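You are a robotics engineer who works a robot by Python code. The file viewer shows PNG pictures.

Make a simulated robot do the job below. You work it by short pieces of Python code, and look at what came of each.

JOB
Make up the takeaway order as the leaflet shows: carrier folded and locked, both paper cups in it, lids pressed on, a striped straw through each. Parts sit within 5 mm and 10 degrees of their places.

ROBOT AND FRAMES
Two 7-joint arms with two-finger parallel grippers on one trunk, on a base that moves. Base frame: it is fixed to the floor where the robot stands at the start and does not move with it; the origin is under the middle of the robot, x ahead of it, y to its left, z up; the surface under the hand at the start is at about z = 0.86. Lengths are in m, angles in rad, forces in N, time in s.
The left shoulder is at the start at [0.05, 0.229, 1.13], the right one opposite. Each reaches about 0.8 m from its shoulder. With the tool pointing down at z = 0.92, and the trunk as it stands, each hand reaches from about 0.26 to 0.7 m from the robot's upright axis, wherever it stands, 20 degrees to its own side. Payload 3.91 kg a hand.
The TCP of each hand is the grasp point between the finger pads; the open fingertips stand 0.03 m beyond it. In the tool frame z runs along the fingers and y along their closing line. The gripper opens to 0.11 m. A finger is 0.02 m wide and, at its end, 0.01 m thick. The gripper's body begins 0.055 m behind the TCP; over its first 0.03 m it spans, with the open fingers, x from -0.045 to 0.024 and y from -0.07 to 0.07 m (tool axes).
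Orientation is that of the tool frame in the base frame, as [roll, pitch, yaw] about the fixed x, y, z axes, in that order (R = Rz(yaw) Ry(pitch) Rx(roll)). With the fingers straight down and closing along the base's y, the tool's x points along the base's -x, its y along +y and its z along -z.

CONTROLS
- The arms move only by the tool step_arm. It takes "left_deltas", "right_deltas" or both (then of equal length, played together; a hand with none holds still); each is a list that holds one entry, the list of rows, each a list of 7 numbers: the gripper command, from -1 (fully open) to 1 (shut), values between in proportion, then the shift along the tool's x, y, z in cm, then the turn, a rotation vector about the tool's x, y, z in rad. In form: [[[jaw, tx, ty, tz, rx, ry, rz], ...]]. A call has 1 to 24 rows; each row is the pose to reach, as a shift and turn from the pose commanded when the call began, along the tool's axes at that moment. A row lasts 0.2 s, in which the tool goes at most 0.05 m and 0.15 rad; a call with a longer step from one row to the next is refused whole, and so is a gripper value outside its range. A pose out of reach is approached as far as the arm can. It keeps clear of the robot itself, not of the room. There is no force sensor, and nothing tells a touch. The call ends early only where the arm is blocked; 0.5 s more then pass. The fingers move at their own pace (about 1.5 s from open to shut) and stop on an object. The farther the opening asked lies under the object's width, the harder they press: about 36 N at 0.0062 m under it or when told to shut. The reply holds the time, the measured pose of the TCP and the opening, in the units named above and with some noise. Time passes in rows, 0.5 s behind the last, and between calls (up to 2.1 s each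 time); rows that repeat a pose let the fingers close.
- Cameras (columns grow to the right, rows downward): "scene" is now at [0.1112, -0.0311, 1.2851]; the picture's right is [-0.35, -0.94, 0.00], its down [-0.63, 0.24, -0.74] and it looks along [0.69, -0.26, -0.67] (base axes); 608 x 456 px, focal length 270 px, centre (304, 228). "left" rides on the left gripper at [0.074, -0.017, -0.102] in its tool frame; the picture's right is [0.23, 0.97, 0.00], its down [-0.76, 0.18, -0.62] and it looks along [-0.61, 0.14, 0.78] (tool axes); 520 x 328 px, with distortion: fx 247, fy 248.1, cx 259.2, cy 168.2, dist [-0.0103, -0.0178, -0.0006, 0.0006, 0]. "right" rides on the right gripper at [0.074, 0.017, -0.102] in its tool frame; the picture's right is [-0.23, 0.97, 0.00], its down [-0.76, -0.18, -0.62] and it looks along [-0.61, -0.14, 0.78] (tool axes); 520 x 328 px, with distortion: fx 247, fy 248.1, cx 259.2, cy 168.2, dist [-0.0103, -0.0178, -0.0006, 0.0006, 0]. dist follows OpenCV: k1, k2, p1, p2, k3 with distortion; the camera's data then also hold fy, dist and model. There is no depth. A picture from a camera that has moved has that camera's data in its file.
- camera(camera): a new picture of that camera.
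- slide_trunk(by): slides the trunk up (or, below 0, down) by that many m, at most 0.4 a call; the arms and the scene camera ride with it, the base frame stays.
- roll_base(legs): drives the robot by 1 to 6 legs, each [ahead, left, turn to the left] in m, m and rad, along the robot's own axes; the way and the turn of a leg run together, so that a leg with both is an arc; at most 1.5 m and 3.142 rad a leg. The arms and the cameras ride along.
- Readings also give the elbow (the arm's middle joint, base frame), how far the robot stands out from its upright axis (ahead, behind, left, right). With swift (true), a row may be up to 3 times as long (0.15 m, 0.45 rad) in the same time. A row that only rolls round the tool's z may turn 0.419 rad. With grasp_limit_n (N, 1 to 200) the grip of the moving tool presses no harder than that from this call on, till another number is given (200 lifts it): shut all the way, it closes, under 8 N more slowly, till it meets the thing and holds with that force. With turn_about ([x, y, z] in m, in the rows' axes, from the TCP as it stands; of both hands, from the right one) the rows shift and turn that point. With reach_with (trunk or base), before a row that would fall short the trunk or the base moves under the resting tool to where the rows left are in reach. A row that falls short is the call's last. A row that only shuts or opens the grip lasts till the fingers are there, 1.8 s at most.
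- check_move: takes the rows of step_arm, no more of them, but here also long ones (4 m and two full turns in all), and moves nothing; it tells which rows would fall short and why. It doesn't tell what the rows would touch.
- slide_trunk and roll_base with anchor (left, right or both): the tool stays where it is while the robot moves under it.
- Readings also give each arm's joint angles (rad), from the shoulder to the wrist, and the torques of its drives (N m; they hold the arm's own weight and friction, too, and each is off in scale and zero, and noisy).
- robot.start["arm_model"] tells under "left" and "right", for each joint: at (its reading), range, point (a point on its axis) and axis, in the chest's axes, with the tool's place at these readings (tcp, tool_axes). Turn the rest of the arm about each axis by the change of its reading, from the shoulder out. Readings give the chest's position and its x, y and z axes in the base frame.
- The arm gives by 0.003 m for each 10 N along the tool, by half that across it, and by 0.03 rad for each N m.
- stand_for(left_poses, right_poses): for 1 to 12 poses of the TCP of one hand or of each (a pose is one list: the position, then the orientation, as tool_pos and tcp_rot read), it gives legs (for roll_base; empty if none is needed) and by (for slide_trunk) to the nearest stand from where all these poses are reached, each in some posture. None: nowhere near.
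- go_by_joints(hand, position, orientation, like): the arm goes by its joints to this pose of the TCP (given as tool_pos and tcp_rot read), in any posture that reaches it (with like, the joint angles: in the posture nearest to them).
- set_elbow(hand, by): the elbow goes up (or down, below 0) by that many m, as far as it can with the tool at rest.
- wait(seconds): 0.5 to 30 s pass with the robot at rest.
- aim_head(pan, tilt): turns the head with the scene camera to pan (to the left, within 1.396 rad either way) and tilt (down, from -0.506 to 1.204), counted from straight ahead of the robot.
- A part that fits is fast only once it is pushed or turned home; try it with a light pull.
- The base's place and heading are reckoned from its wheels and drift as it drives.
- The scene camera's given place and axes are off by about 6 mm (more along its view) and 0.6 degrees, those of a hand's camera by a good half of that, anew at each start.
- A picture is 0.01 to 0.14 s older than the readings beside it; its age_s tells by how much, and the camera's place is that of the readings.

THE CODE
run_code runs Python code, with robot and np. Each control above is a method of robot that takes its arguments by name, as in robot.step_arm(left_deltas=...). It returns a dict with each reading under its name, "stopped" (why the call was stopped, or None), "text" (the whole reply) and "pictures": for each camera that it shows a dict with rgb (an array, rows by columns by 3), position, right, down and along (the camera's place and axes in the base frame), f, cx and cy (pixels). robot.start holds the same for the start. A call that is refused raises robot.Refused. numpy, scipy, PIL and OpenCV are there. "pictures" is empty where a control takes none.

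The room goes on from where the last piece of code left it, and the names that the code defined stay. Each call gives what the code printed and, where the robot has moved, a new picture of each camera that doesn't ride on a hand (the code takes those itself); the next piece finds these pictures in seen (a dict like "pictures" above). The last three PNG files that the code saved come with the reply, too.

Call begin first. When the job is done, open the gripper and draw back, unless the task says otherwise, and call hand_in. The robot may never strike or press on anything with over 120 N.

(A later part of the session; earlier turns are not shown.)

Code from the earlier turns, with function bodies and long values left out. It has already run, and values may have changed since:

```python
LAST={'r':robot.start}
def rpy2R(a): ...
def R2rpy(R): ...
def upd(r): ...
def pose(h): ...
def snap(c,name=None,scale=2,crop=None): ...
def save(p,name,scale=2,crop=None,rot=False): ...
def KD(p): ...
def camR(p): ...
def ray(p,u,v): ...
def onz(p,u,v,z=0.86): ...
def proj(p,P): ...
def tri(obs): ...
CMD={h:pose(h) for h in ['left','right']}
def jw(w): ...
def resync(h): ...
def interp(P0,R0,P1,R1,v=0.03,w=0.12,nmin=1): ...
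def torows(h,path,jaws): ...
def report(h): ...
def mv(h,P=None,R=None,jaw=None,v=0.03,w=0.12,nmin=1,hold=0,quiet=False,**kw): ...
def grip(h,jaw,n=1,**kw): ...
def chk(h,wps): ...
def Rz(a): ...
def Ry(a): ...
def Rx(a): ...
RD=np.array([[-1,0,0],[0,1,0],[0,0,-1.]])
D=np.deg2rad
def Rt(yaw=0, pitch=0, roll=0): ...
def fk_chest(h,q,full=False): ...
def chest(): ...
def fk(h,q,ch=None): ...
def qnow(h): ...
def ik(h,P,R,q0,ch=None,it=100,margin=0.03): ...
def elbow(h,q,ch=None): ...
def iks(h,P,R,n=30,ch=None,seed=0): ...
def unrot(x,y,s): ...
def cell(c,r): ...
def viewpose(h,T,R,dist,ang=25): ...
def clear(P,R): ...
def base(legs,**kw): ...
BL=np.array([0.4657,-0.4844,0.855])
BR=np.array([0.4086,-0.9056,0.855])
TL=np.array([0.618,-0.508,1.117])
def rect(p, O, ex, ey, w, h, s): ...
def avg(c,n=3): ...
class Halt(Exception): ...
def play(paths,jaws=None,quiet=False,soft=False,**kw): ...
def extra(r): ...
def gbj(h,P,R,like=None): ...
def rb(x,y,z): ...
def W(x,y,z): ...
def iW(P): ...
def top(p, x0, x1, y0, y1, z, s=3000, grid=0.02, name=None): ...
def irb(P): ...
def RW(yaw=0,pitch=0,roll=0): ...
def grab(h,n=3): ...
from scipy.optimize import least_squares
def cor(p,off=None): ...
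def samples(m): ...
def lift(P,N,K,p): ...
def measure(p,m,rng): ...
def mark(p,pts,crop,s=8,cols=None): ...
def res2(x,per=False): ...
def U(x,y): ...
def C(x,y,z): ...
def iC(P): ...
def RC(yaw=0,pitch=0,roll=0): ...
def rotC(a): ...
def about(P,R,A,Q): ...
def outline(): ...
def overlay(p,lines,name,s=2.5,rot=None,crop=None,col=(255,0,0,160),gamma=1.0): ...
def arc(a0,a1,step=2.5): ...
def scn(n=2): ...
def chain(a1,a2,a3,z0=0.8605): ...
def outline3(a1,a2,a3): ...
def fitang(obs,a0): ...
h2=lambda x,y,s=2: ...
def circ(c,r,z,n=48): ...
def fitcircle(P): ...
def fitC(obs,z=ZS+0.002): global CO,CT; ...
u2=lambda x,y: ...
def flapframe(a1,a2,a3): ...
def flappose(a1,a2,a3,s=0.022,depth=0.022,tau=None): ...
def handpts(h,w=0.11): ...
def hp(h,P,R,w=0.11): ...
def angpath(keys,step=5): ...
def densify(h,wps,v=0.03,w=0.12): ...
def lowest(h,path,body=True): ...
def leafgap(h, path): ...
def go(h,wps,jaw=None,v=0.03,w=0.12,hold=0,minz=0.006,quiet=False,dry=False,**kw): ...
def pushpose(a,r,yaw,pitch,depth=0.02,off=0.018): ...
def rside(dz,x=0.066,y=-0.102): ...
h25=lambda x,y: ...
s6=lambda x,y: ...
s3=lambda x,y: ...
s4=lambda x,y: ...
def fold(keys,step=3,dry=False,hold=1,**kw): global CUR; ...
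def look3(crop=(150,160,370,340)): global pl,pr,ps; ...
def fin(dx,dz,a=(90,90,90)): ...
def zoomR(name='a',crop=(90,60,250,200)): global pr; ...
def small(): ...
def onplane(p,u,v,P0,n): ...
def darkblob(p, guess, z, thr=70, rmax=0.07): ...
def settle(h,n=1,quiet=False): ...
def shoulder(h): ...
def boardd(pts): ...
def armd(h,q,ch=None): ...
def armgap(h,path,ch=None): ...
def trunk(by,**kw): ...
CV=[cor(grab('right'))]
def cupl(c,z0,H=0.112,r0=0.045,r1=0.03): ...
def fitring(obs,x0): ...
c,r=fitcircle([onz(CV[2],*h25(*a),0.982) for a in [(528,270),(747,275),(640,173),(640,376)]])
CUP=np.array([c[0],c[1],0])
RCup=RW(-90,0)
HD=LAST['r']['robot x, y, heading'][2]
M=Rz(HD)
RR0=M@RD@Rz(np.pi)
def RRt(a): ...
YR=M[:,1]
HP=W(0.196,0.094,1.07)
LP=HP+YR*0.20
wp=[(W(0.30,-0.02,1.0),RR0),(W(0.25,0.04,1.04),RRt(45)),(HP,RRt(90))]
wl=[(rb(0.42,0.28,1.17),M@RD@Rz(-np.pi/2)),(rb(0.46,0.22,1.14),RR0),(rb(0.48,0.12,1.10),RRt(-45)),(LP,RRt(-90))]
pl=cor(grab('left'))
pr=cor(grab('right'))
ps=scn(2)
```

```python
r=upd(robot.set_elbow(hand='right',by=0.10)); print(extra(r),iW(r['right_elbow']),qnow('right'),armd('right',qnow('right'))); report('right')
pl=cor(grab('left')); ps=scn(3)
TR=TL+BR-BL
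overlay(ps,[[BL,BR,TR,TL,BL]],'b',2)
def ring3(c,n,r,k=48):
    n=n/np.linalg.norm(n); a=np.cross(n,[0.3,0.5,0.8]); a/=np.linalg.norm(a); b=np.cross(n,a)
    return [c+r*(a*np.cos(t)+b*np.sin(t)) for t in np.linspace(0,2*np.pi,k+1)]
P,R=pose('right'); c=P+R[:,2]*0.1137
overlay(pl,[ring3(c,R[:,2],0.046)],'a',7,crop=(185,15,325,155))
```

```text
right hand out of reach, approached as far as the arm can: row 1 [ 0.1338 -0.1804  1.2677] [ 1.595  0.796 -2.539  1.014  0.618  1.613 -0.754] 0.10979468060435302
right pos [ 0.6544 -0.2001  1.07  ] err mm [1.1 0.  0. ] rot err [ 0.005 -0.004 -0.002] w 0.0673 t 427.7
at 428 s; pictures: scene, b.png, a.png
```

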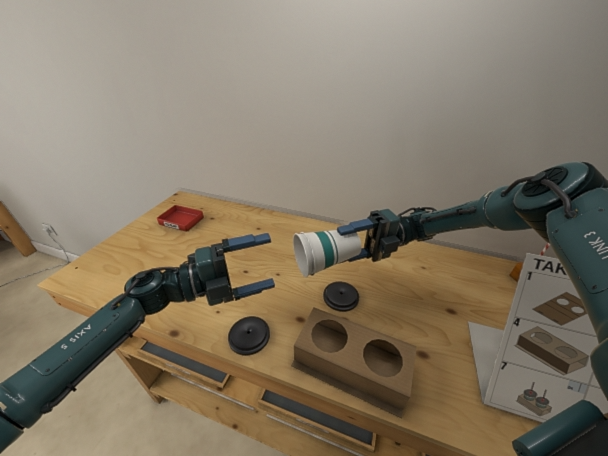

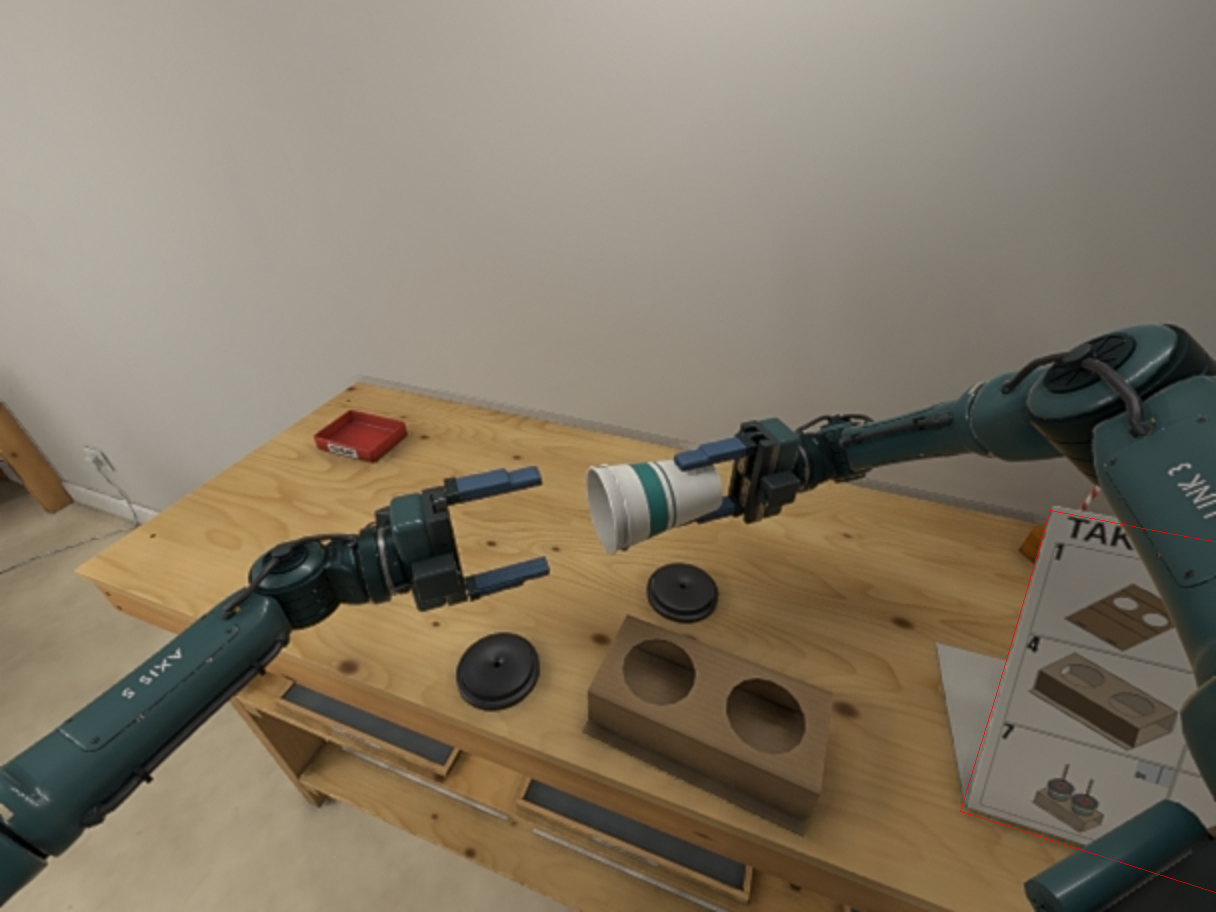

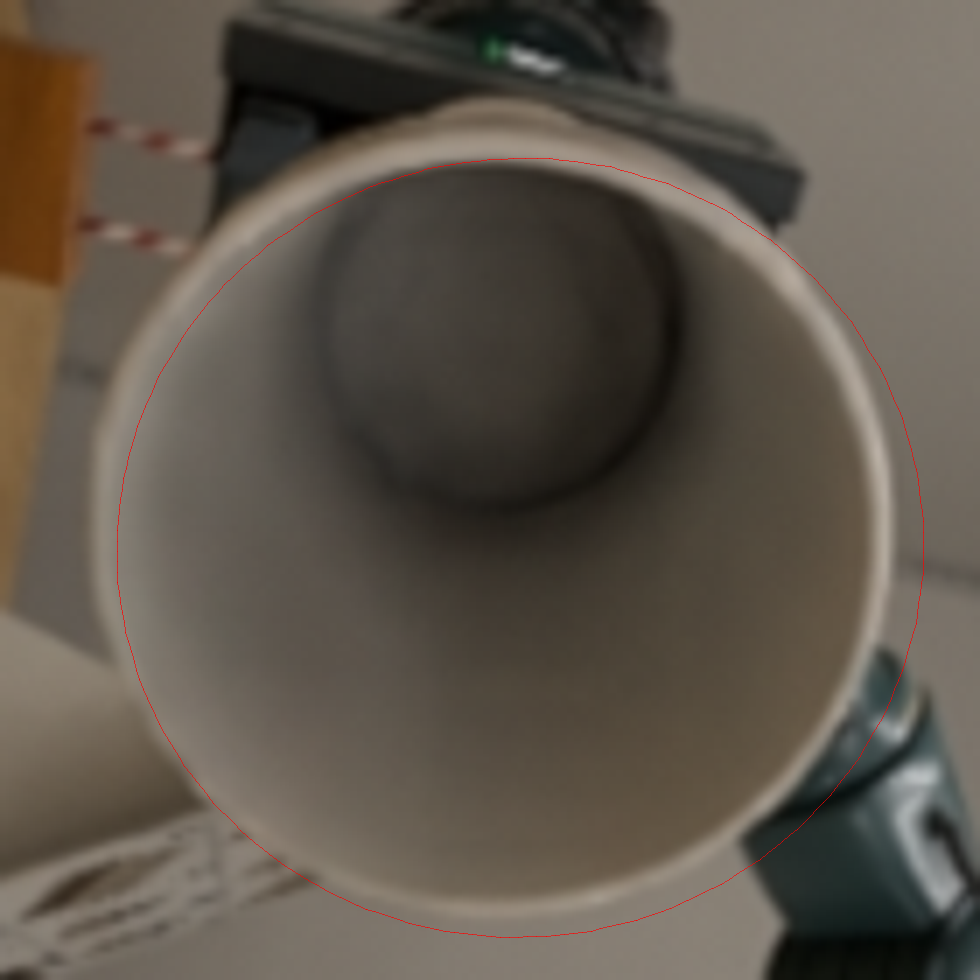

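```python
def cz(x,y,s,crop): return (crop[0]+x/s-.5,crop[1]+y/s-.5)
def fit3(obs,c0,n,r=None):
    n=n/np.linalg.norm(n)
    def f(x):
        return np.concatenate([[np.linalg.norm(onplane(p,u,v,x[:3],n)-x[:3])-(r or x[3]) for u,v in pts] for p,pts in obs]+[[1e-4*(x[3]-0.046)]])
    s=least_squares(f,np.r_[c0,0.046]); print('res mm',(s.fun*1000).round(1),'r',r or s.x[3]); return s.x[:3]
o1=(pl,[cz(*a,7,(185,15)) for a in [(91,510),(893,520),(495,916),(490,127),(225,825),(790,785),(795,265),(205,252)]])
c1=fit3([o1],c,YR,0.046); print(M.T@(c1-c))
go('left',[(c1+YR*0.045,None)],v=0.015,hold=2); settle('left')
pl=cor(grab('left')); overlay(pl,[ring3(c1,YR,0.046)],'a',6,crop=(170,25,345,200)); ps=scn(3); save(ps,'c',10,crop=(260,215,380,300))
```

```text
res mm [-0.4 -0.1 -0.1  0.4  0.7 -0.3  0.2 -0.4  0. ] r 0.046
[ 0.0011 -0.0019 -0.0038]
left pos [ 0.574  -0.0638  1.0671] err mm [-1.8  0.7  0.6] rot err [-0.003  0.006  0.003] w 0.1098 t 429.0
left pos [ 0.5775 -0.0646  1.0669] err mm [ 1.7 -0.1  0.4] rot err [-0.004 -0.    -0.007] w 0.1098 t 429.9
at 430 s; pictures: scene, a.png, c.png
```

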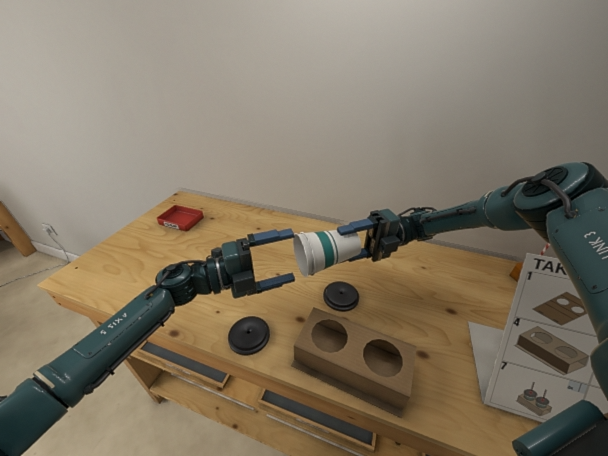

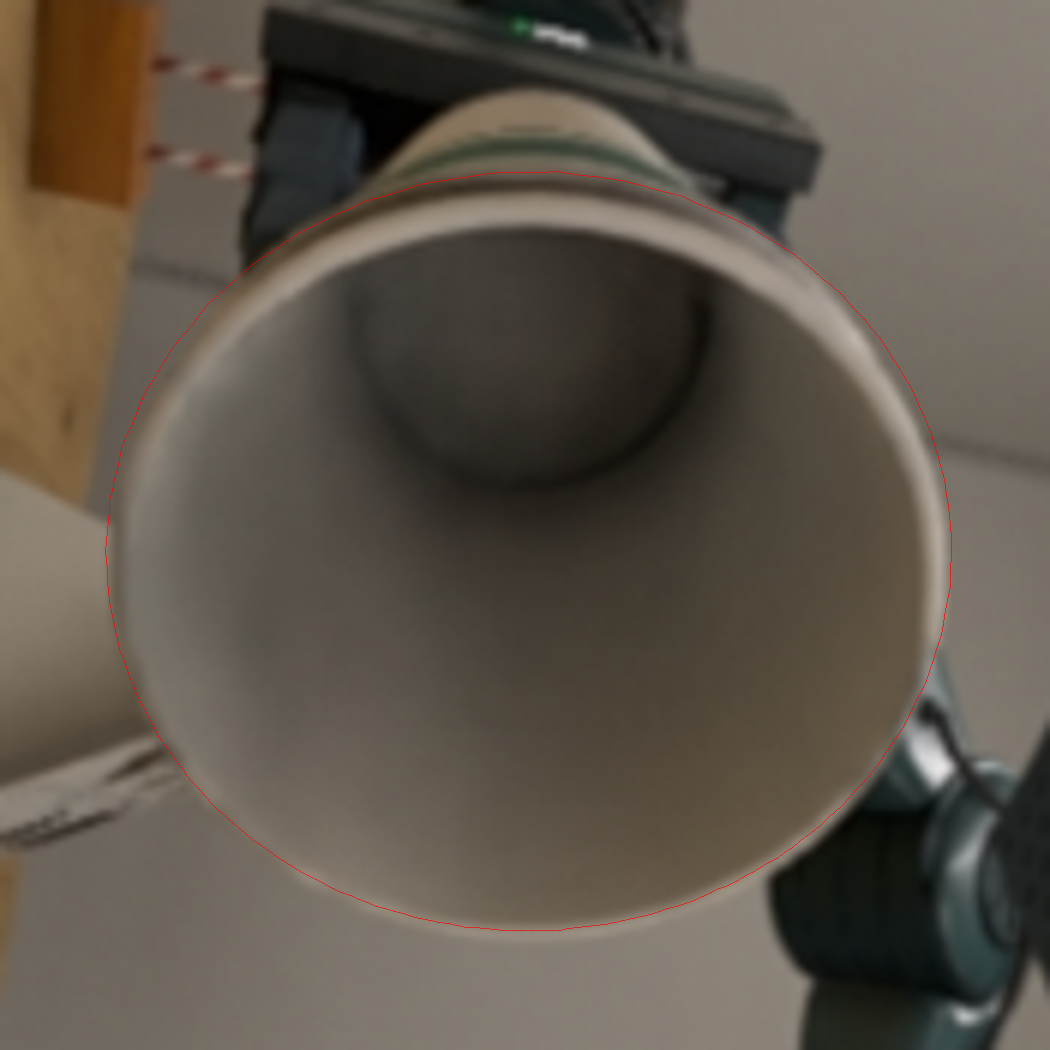

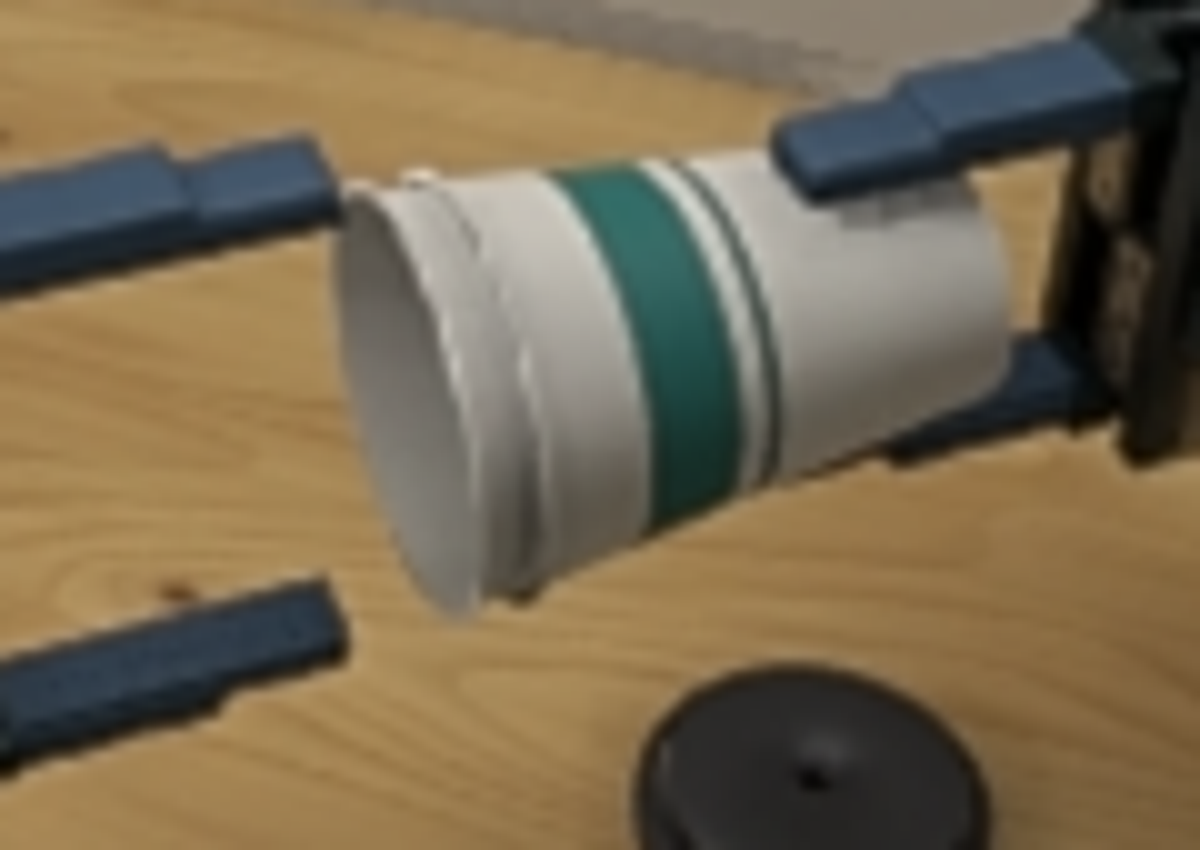

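```python
o2=(pl,[cz(*a,6,(170,25)) for a in [(112,560),(948,560),(530,939),(530,191),(215,813),(850,805),(822,288),(235,292)]])
c2=fit3([o1,o2],c1,YR); c3=fit3([o2],c1,YR,0.0458); print(M.T@(c2-c1),M.T@(c3-c1))
P,R=pose('left'); print('rim in tool',R.T@(c3-P))
d=R.T@(c3-P)-np.array([0,0,0.025]); Pc,Rc=CMD['left']
go('left',[(Pc+R@d,None)],v=0.005,hold=1,jaw=jw(0.104))
pl=cor(grab('left')); P,R=pose('left'); overlay(pl,[ring3(P+R[:,2]*0.025,YR,0.0458)],'a',5,crop=(140,30,380,220)); ps=scn(3); save(ps,'c',10,crop=(260,215,380,300))
```

```text
res mm [-0.1  0.2 -0.1  0.9  0.8 -0.2  0.6  0.  -0.5 -0.5  0.  -0.7 -0.1 -0.1
 -0.1 -0.1 -0. ] r 0.04437766429635314
res mm [-0.2 -0.2  0.1 -0.3  0.   0.   0.3  0.3  0. ] r 0.0458
[ 0.0021  0.0057 -0.0005] [-0.0011  0.0004  0.0003]
rim in tool [-0.0022 -0.0002  0.0436]
left pos [ 0.5839 -0.0807  1.0675] err mm [0.7 1.  1.1] rot err [-0.004 -0.    -0.007] w 0.1042 t 431.1
at 431 s; pictures: scene, a.png, c.png
```

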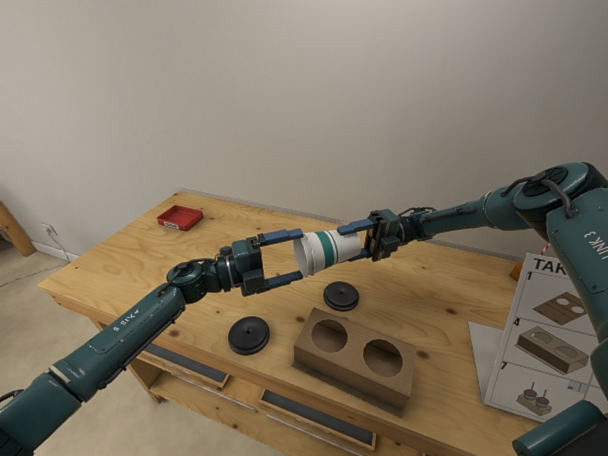

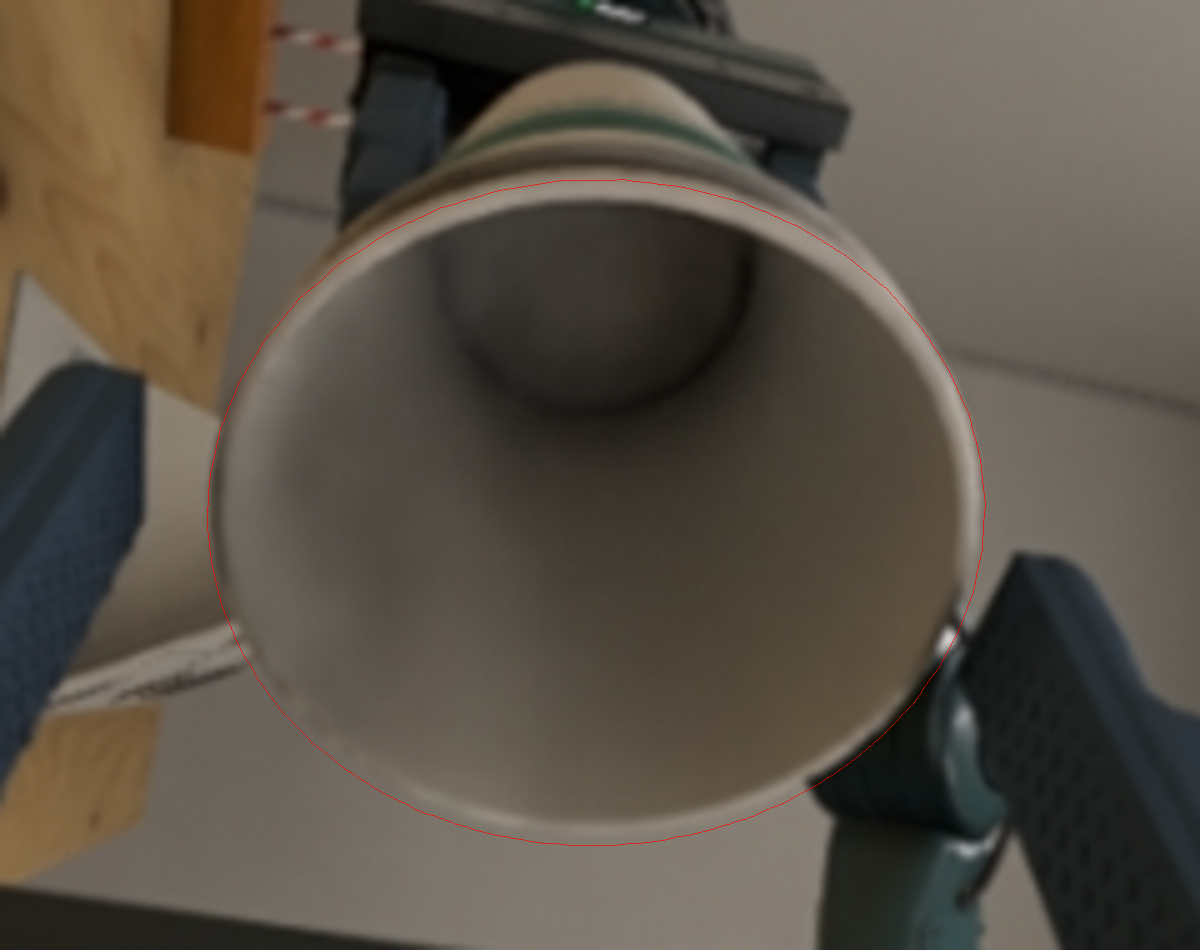

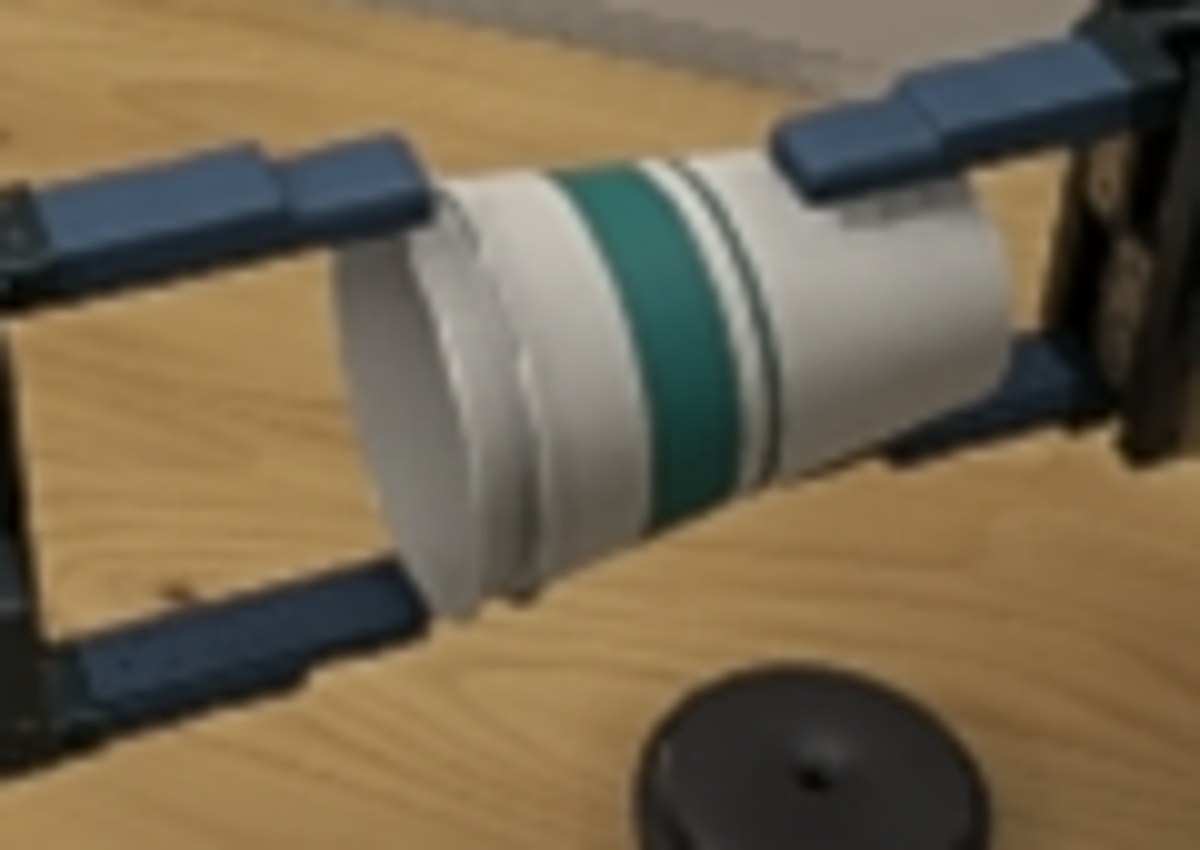

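```python
Pc,Rc=CMD['left']; go('left',[(Pc+Rc[:,2]*0.001+Rc[:,0]*0.001,None)],quiet=True)
grip('left',1,grasp_limit_n=6); grip('left',1,2); report('right')
pl=cor(grab('left')); P,R=pose('left'); w=LAST['r']['left_gripper_width']; overlay(pl,[ring3(P+R[:,2]*0.025,YR,w/2+0.0002)],'a',5,crop=(140,30,380,220)); ps=scn(3); save(ps,'c',10,crop=(260,215,380,300))
```

```text
left pos [ 0.5861 -0.0817  1.0671] err mm [1.5 0.3 0.7] rot err [ 0.001 -0.003 -0.006] w 0.0839 t 433.9
left pos [ 0.586  -0.0818  1.0668] err mm [1.4 0.2 0.4] rot err [ 0.002 -0.002 -0.005] w 0.0831 t 434.7
right pos [ 0.6541 -0.2002  1.0693] err mm [ 0.8 -0.1 -0.7] rot err [-0.002 -0.001  0.001] w 0.0634 t 434.7
at 435 s; pictures: scene, a.png, c.png
```

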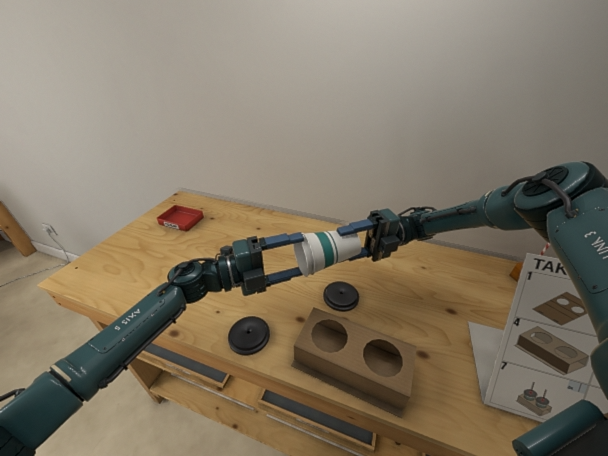

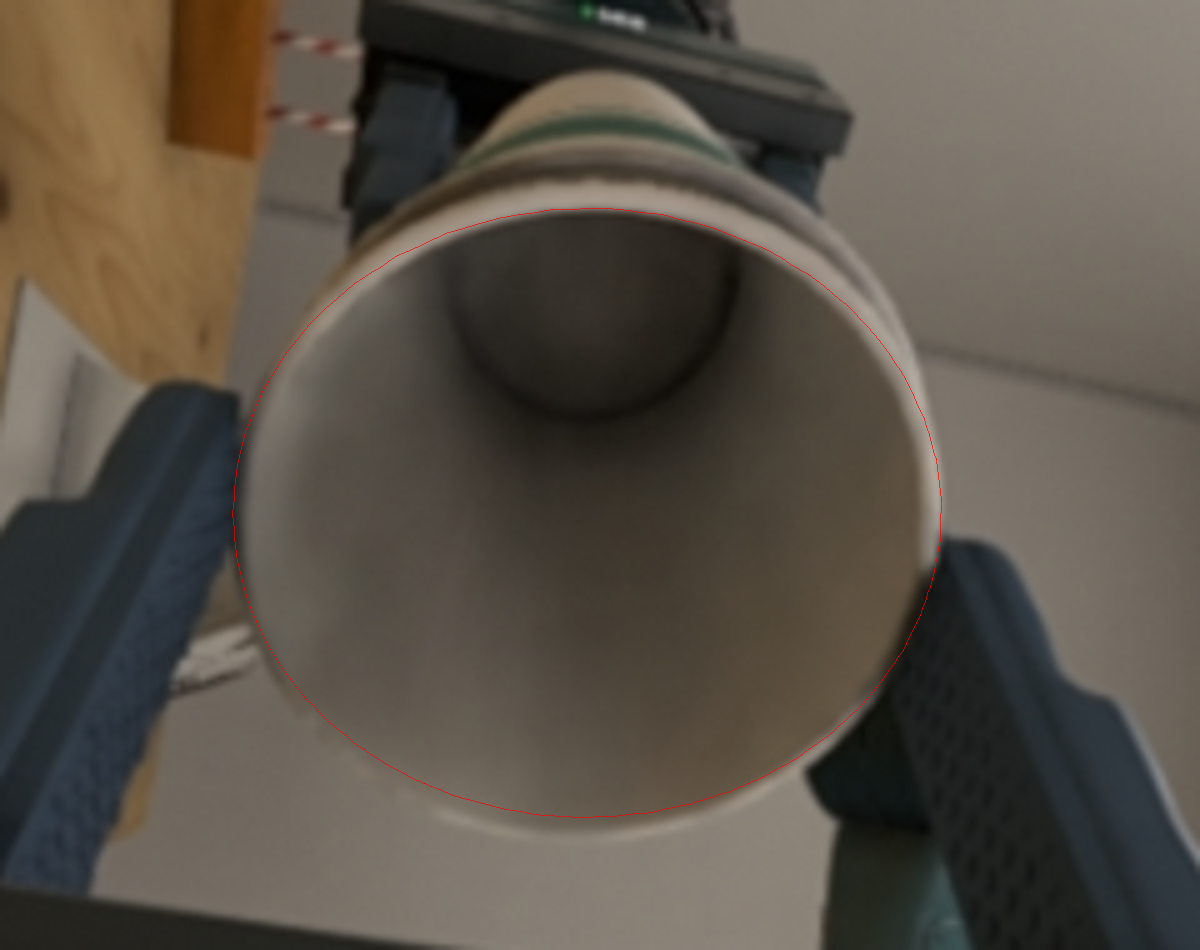

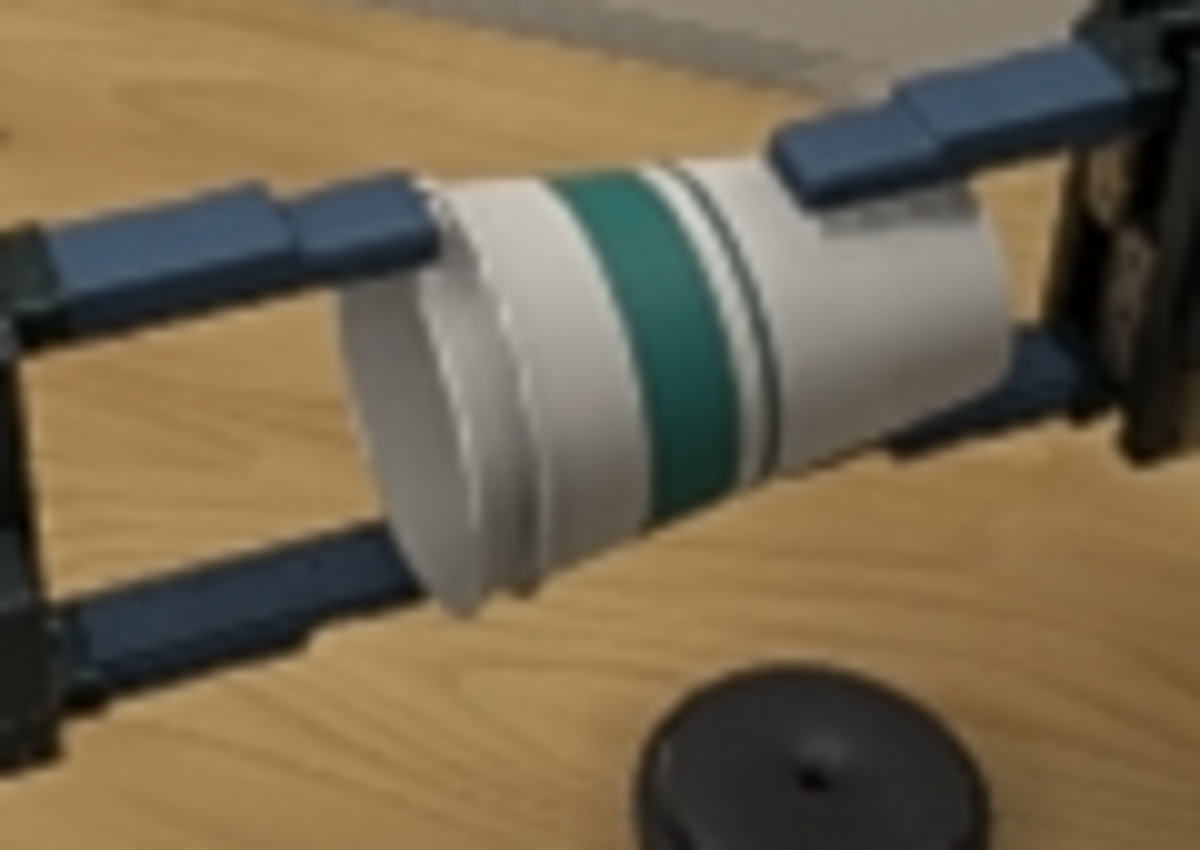

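```python
def widths(): return LAST['r']['left_gripper_width'],LAST['r']['right_gripper_width'],LAST['r']['t']
print(widths())
play({'left':[CMD['left']]*3,'right':[CMD['right']]*3},grasp_limit_n=4,quiet=True); print(widths(),extra(LAST['r']))
upd(robot.wait(seconds=1.0)); print(widths())
pl=cor(grab('left')); P,R=pose('left'); overlay(pl,[ring3(P+R[:,2]*0.025,YR,0.0455)],'a',4,crop=(140,30,380,220)); pr=cor(grab('right')); save(pr,'b',2)
```

```text
(0.0831, 0.0634, 434.7)
(0.0833, 0.0627, 435.4) 
(0.0833, 0.0627, 436.4)
at 436 s; pictures: scene, a.png, b.png
```

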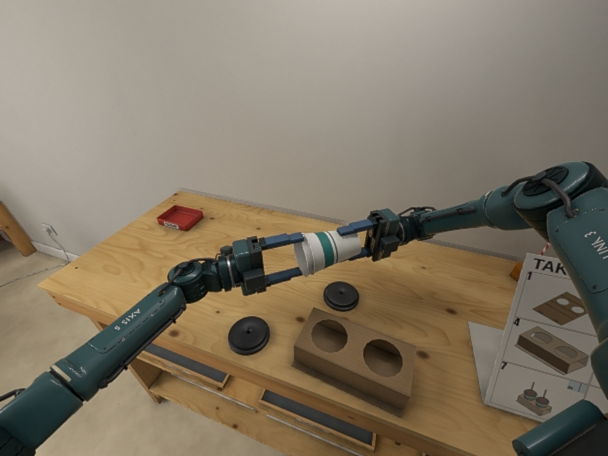

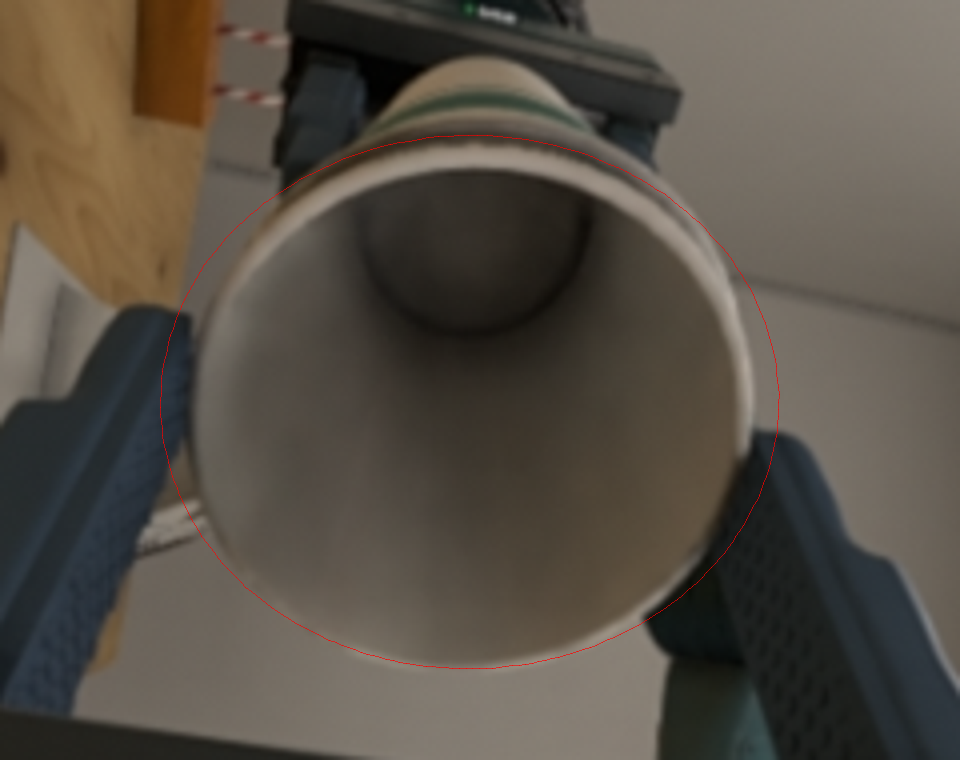

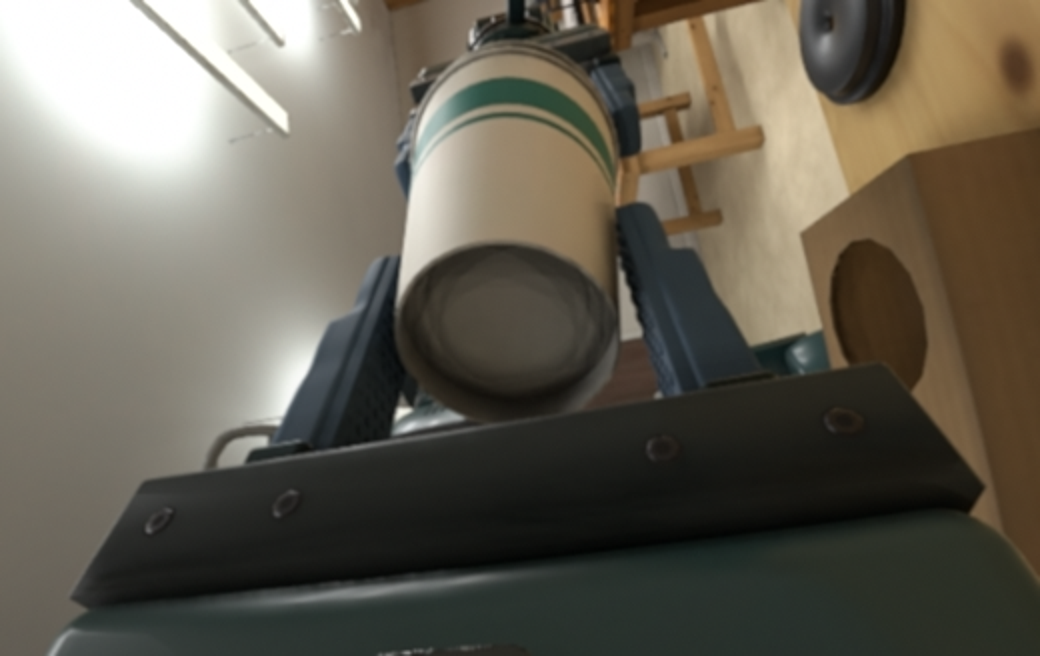

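```python
Pc,Rc=CMD['left']; go('left',[(Pc+YR*0.015,None)],v=0.0025,hold=1); print(widths()); report('right')
pl=cor(grab('left')); P,R=pose('left'); overlay(pl,[ring3(P+R[:,2]*0.025,YR,0.0455)],'a',4,crop=(140,30,380,220)); ps=scn(3); save(ps,'c',10,crop=(260,215,380,300))
```

```text
left pos [ 0.5784 -0.069   1.0669] err mm [1.4 0.1 0.5] rot err [ 0.002 -0.002 -0.005] w 0.0833 t 438.0
(0.0833, 0.0627, 438.0)
right pos [ 0.6541 -0.2002  1.0694] err mm [ 0.8 -0.1 -0.6] rot err [-0.002 -0.001  0.001] w 0.0627 t 438.0
at 438 s; pictures: scene, a.png, c.png
```

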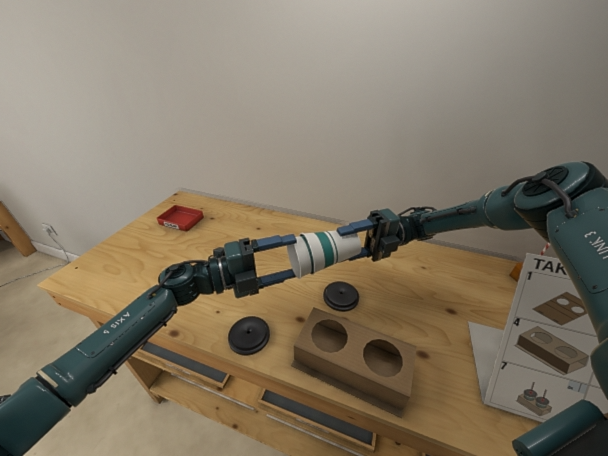

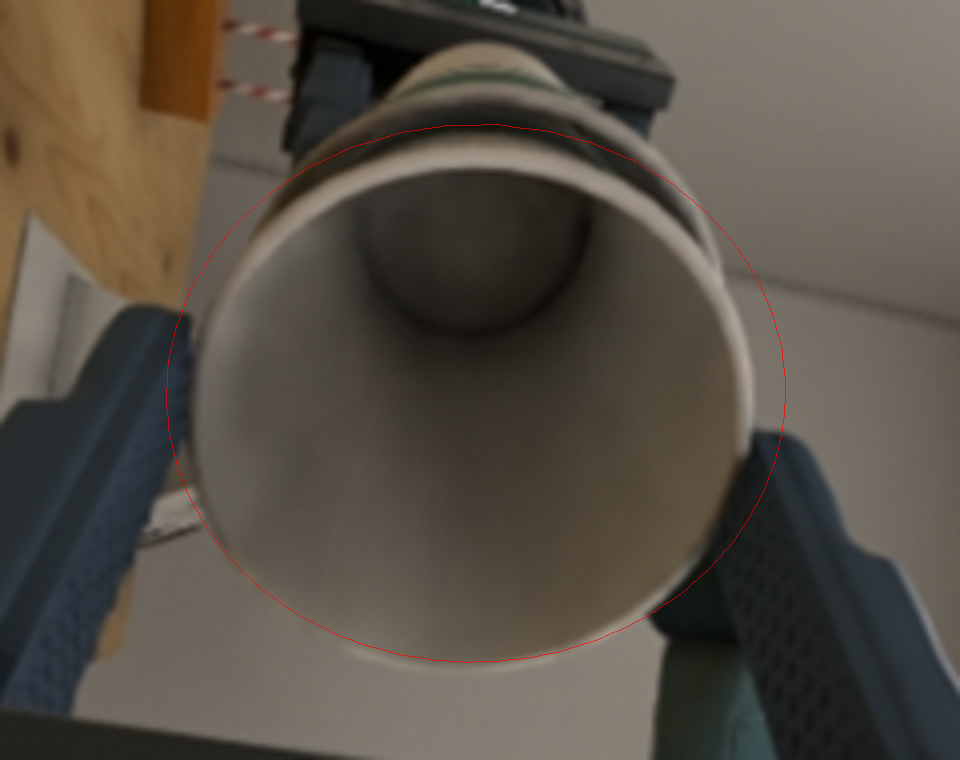

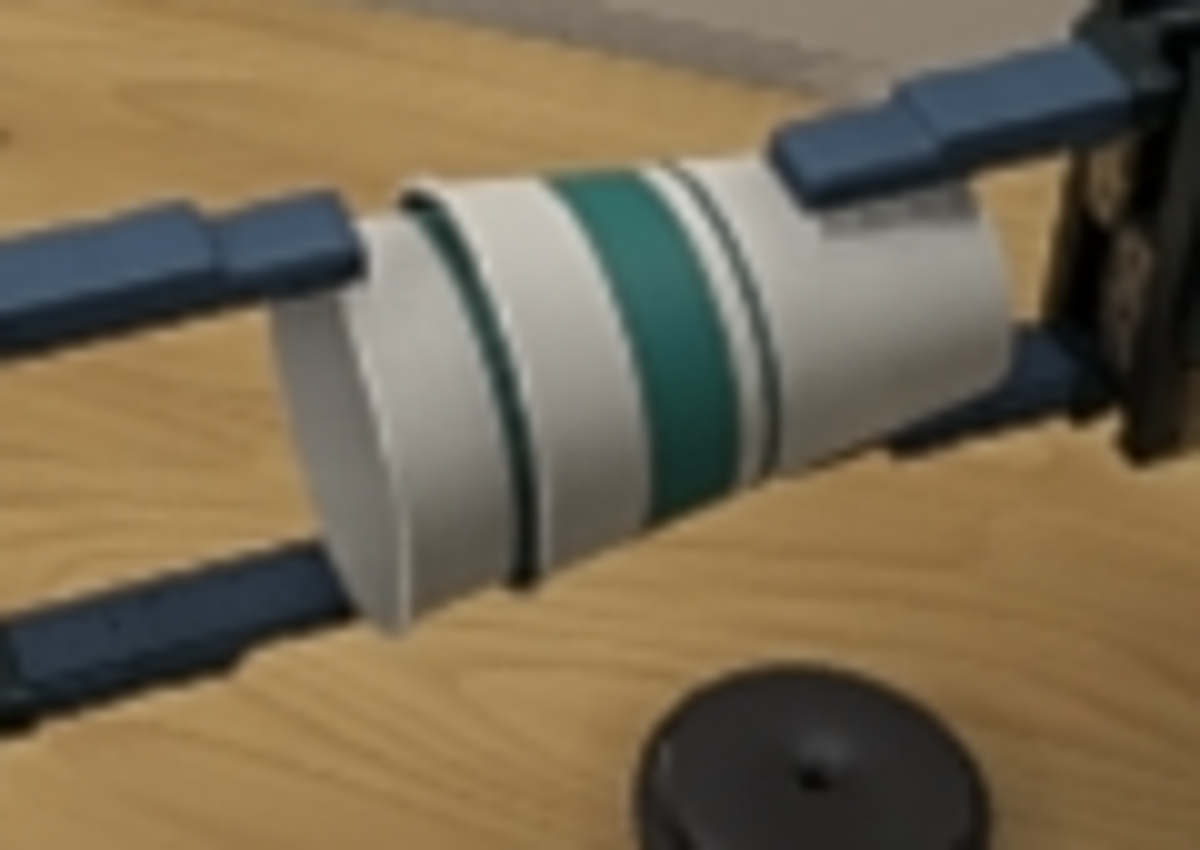

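```python
Pc,Rc=CMD['left']; go('left',[(Pc+YR*0.03,None)],v=0.006,quiet=True); go('left',[(Pc+YR*0.125,None)],v=0.012,hold=1); print(widths())
play({'left':[CMD['left']]*3,'right':[CMD['right']]*3},grasp_limit_n=3,quiet=True); print(widths())
def safe(h,wp,ming=0.085,**kw):
    g=armgap(h,densify(h,wp))[0] if h=='right' else 1
    if g<ming: print('arm gap',g); raise Halt()
    r=go(h,wp,**kw)
    if h=='right' and not kw.get('quiet'): print('gap now',round(armd(h,qnow(h)),3),qnow(h))
    return r
safe('right',[(W(0.23,0.07,1.12),RRt(60)),(W(0.29,0.02,1.10),RRt(20))],v=0.015,w=0.08)
pl=cor(grab('left')); P,R=pose('left'); overlay(pl,[ring3(P+R[:,2]*0.025,R[:,2],0.0455)],'a',4,crop=(140,30,380,220)); ps=scn(2); save(ps,'c',4,crop=(150,150,420,330))
```

```text
left pos [0.5141 0.04   1.0683] err mm [0.7 1.5 1.9] rot err [ 0.002 -0.002 -0.005] w 0.0833 t 441.5
(0.0833, 0.0627, 441.5)
(0.0833, 0.0627, 442.2)
right pos [ 0.7306 -0.292   1.1011] err mm [-0.9 -1.3  1.1] rot err [-0.     0.001  0.001] w 0.0627 t 445.9
gap now 0.201 [ 1.936  0.986 -2.173  1.187 -0.916  1.354  0.04 ]
at 446 s; pictures: scene, a.png, c.png
```

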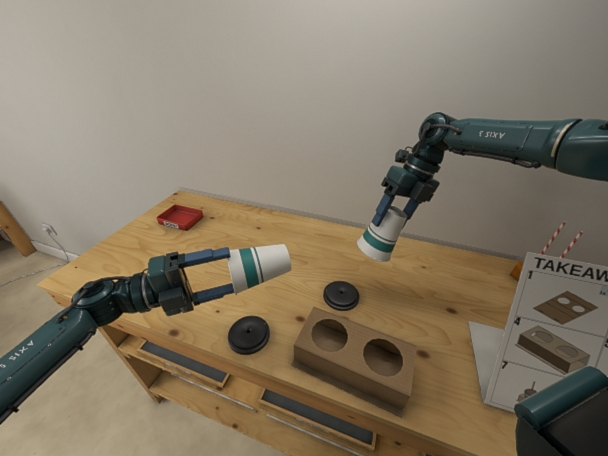

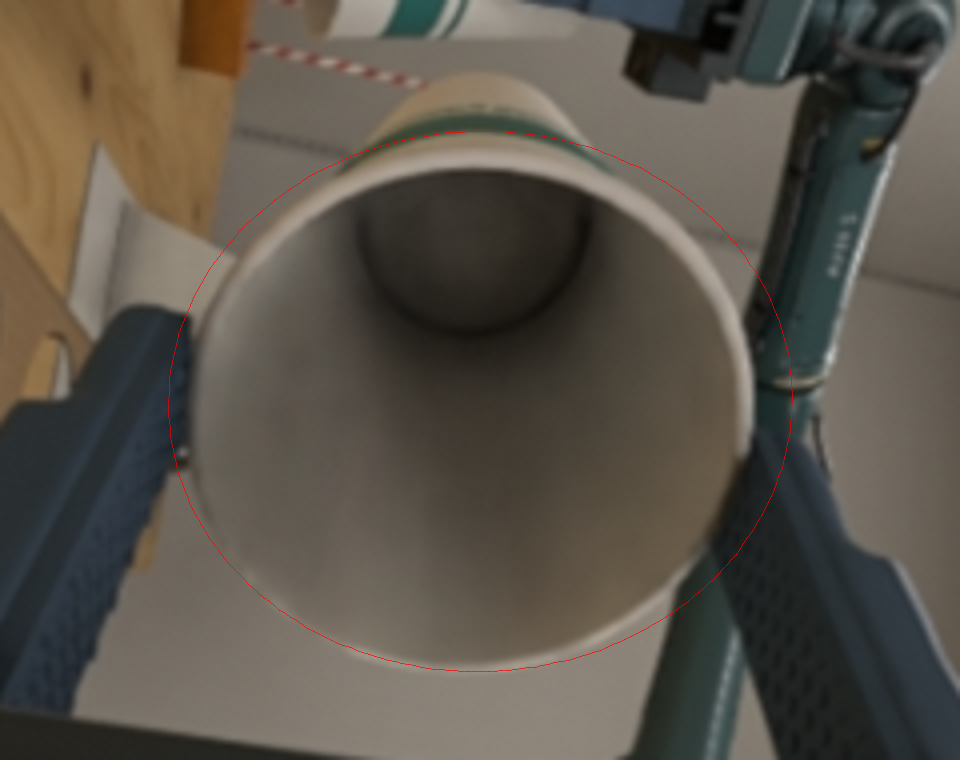

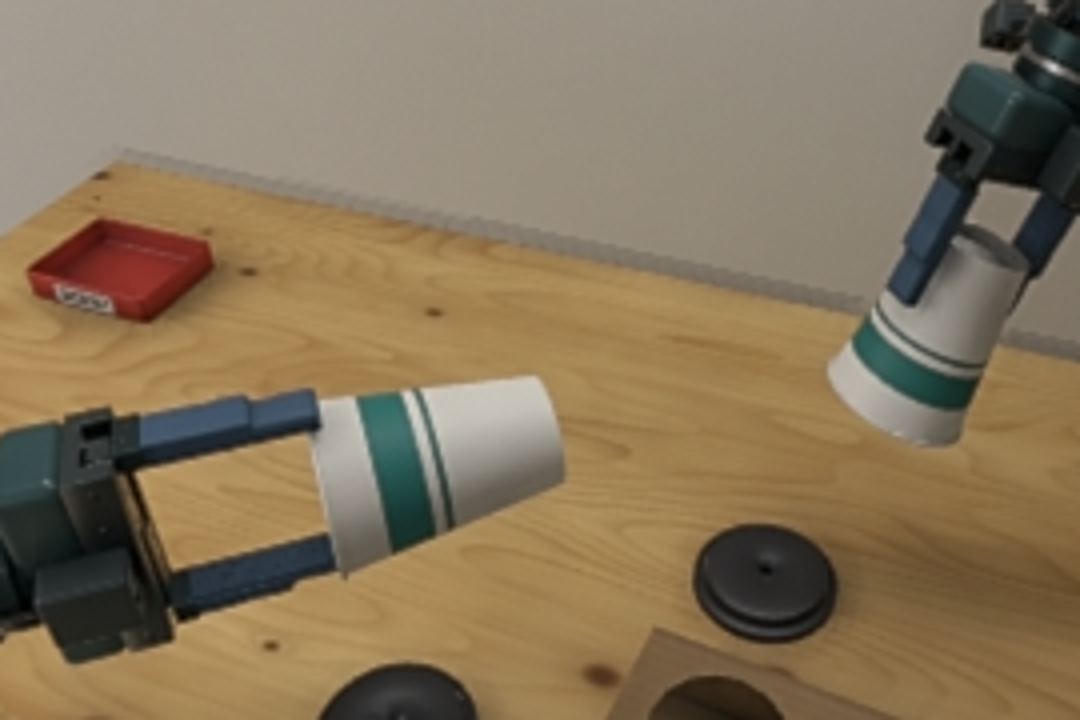

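```python
HL=C(0.0700,0.056,0); HR=C(0.0695,-0.056,0)
go('left',[(W(0.04,0.22,1.10),RRt(-50)),(HL+[0,0,1.08],RR0)],v=0.015,w=0.08,hold=2); settle('left'); print(qnow('left'))
def cupin(h):
    P,R=pose(h); return [ring3(P+R[:,2]*0.025,R[:,2],0.0455),ring3(P+R[:,2]*0.136,R[:,2],0.029)]
CUR=np.array([90,90,90.])
pl=cor(grab('left')); overlay(pl,outline3(*CUR)+cupin('left'),'a',2.5)
ps=scn(3); overlay(ps,outline3(*CUR)+cupin('left'),'c',5,crop=(250,220,450,420))
```

```text
left pos [ 0.5234 -0.1821  1.0817] err mm [0.4 0.3 1.7] rot err [ 0.002 -0.006 -0.007] w 0.0833 t 450.5
left pos [ 0.5234 -0.1824  1.0795] err mm [ 0.4  0.  -0.5] rot err [0.002 0.004 0.002] w 0.0833 t 451.1
[ 1.738 -0.412 -1.827  1.011 -1.262  1.386  1.374]
at 451 s; pictures: scene, a.png, c.png
```

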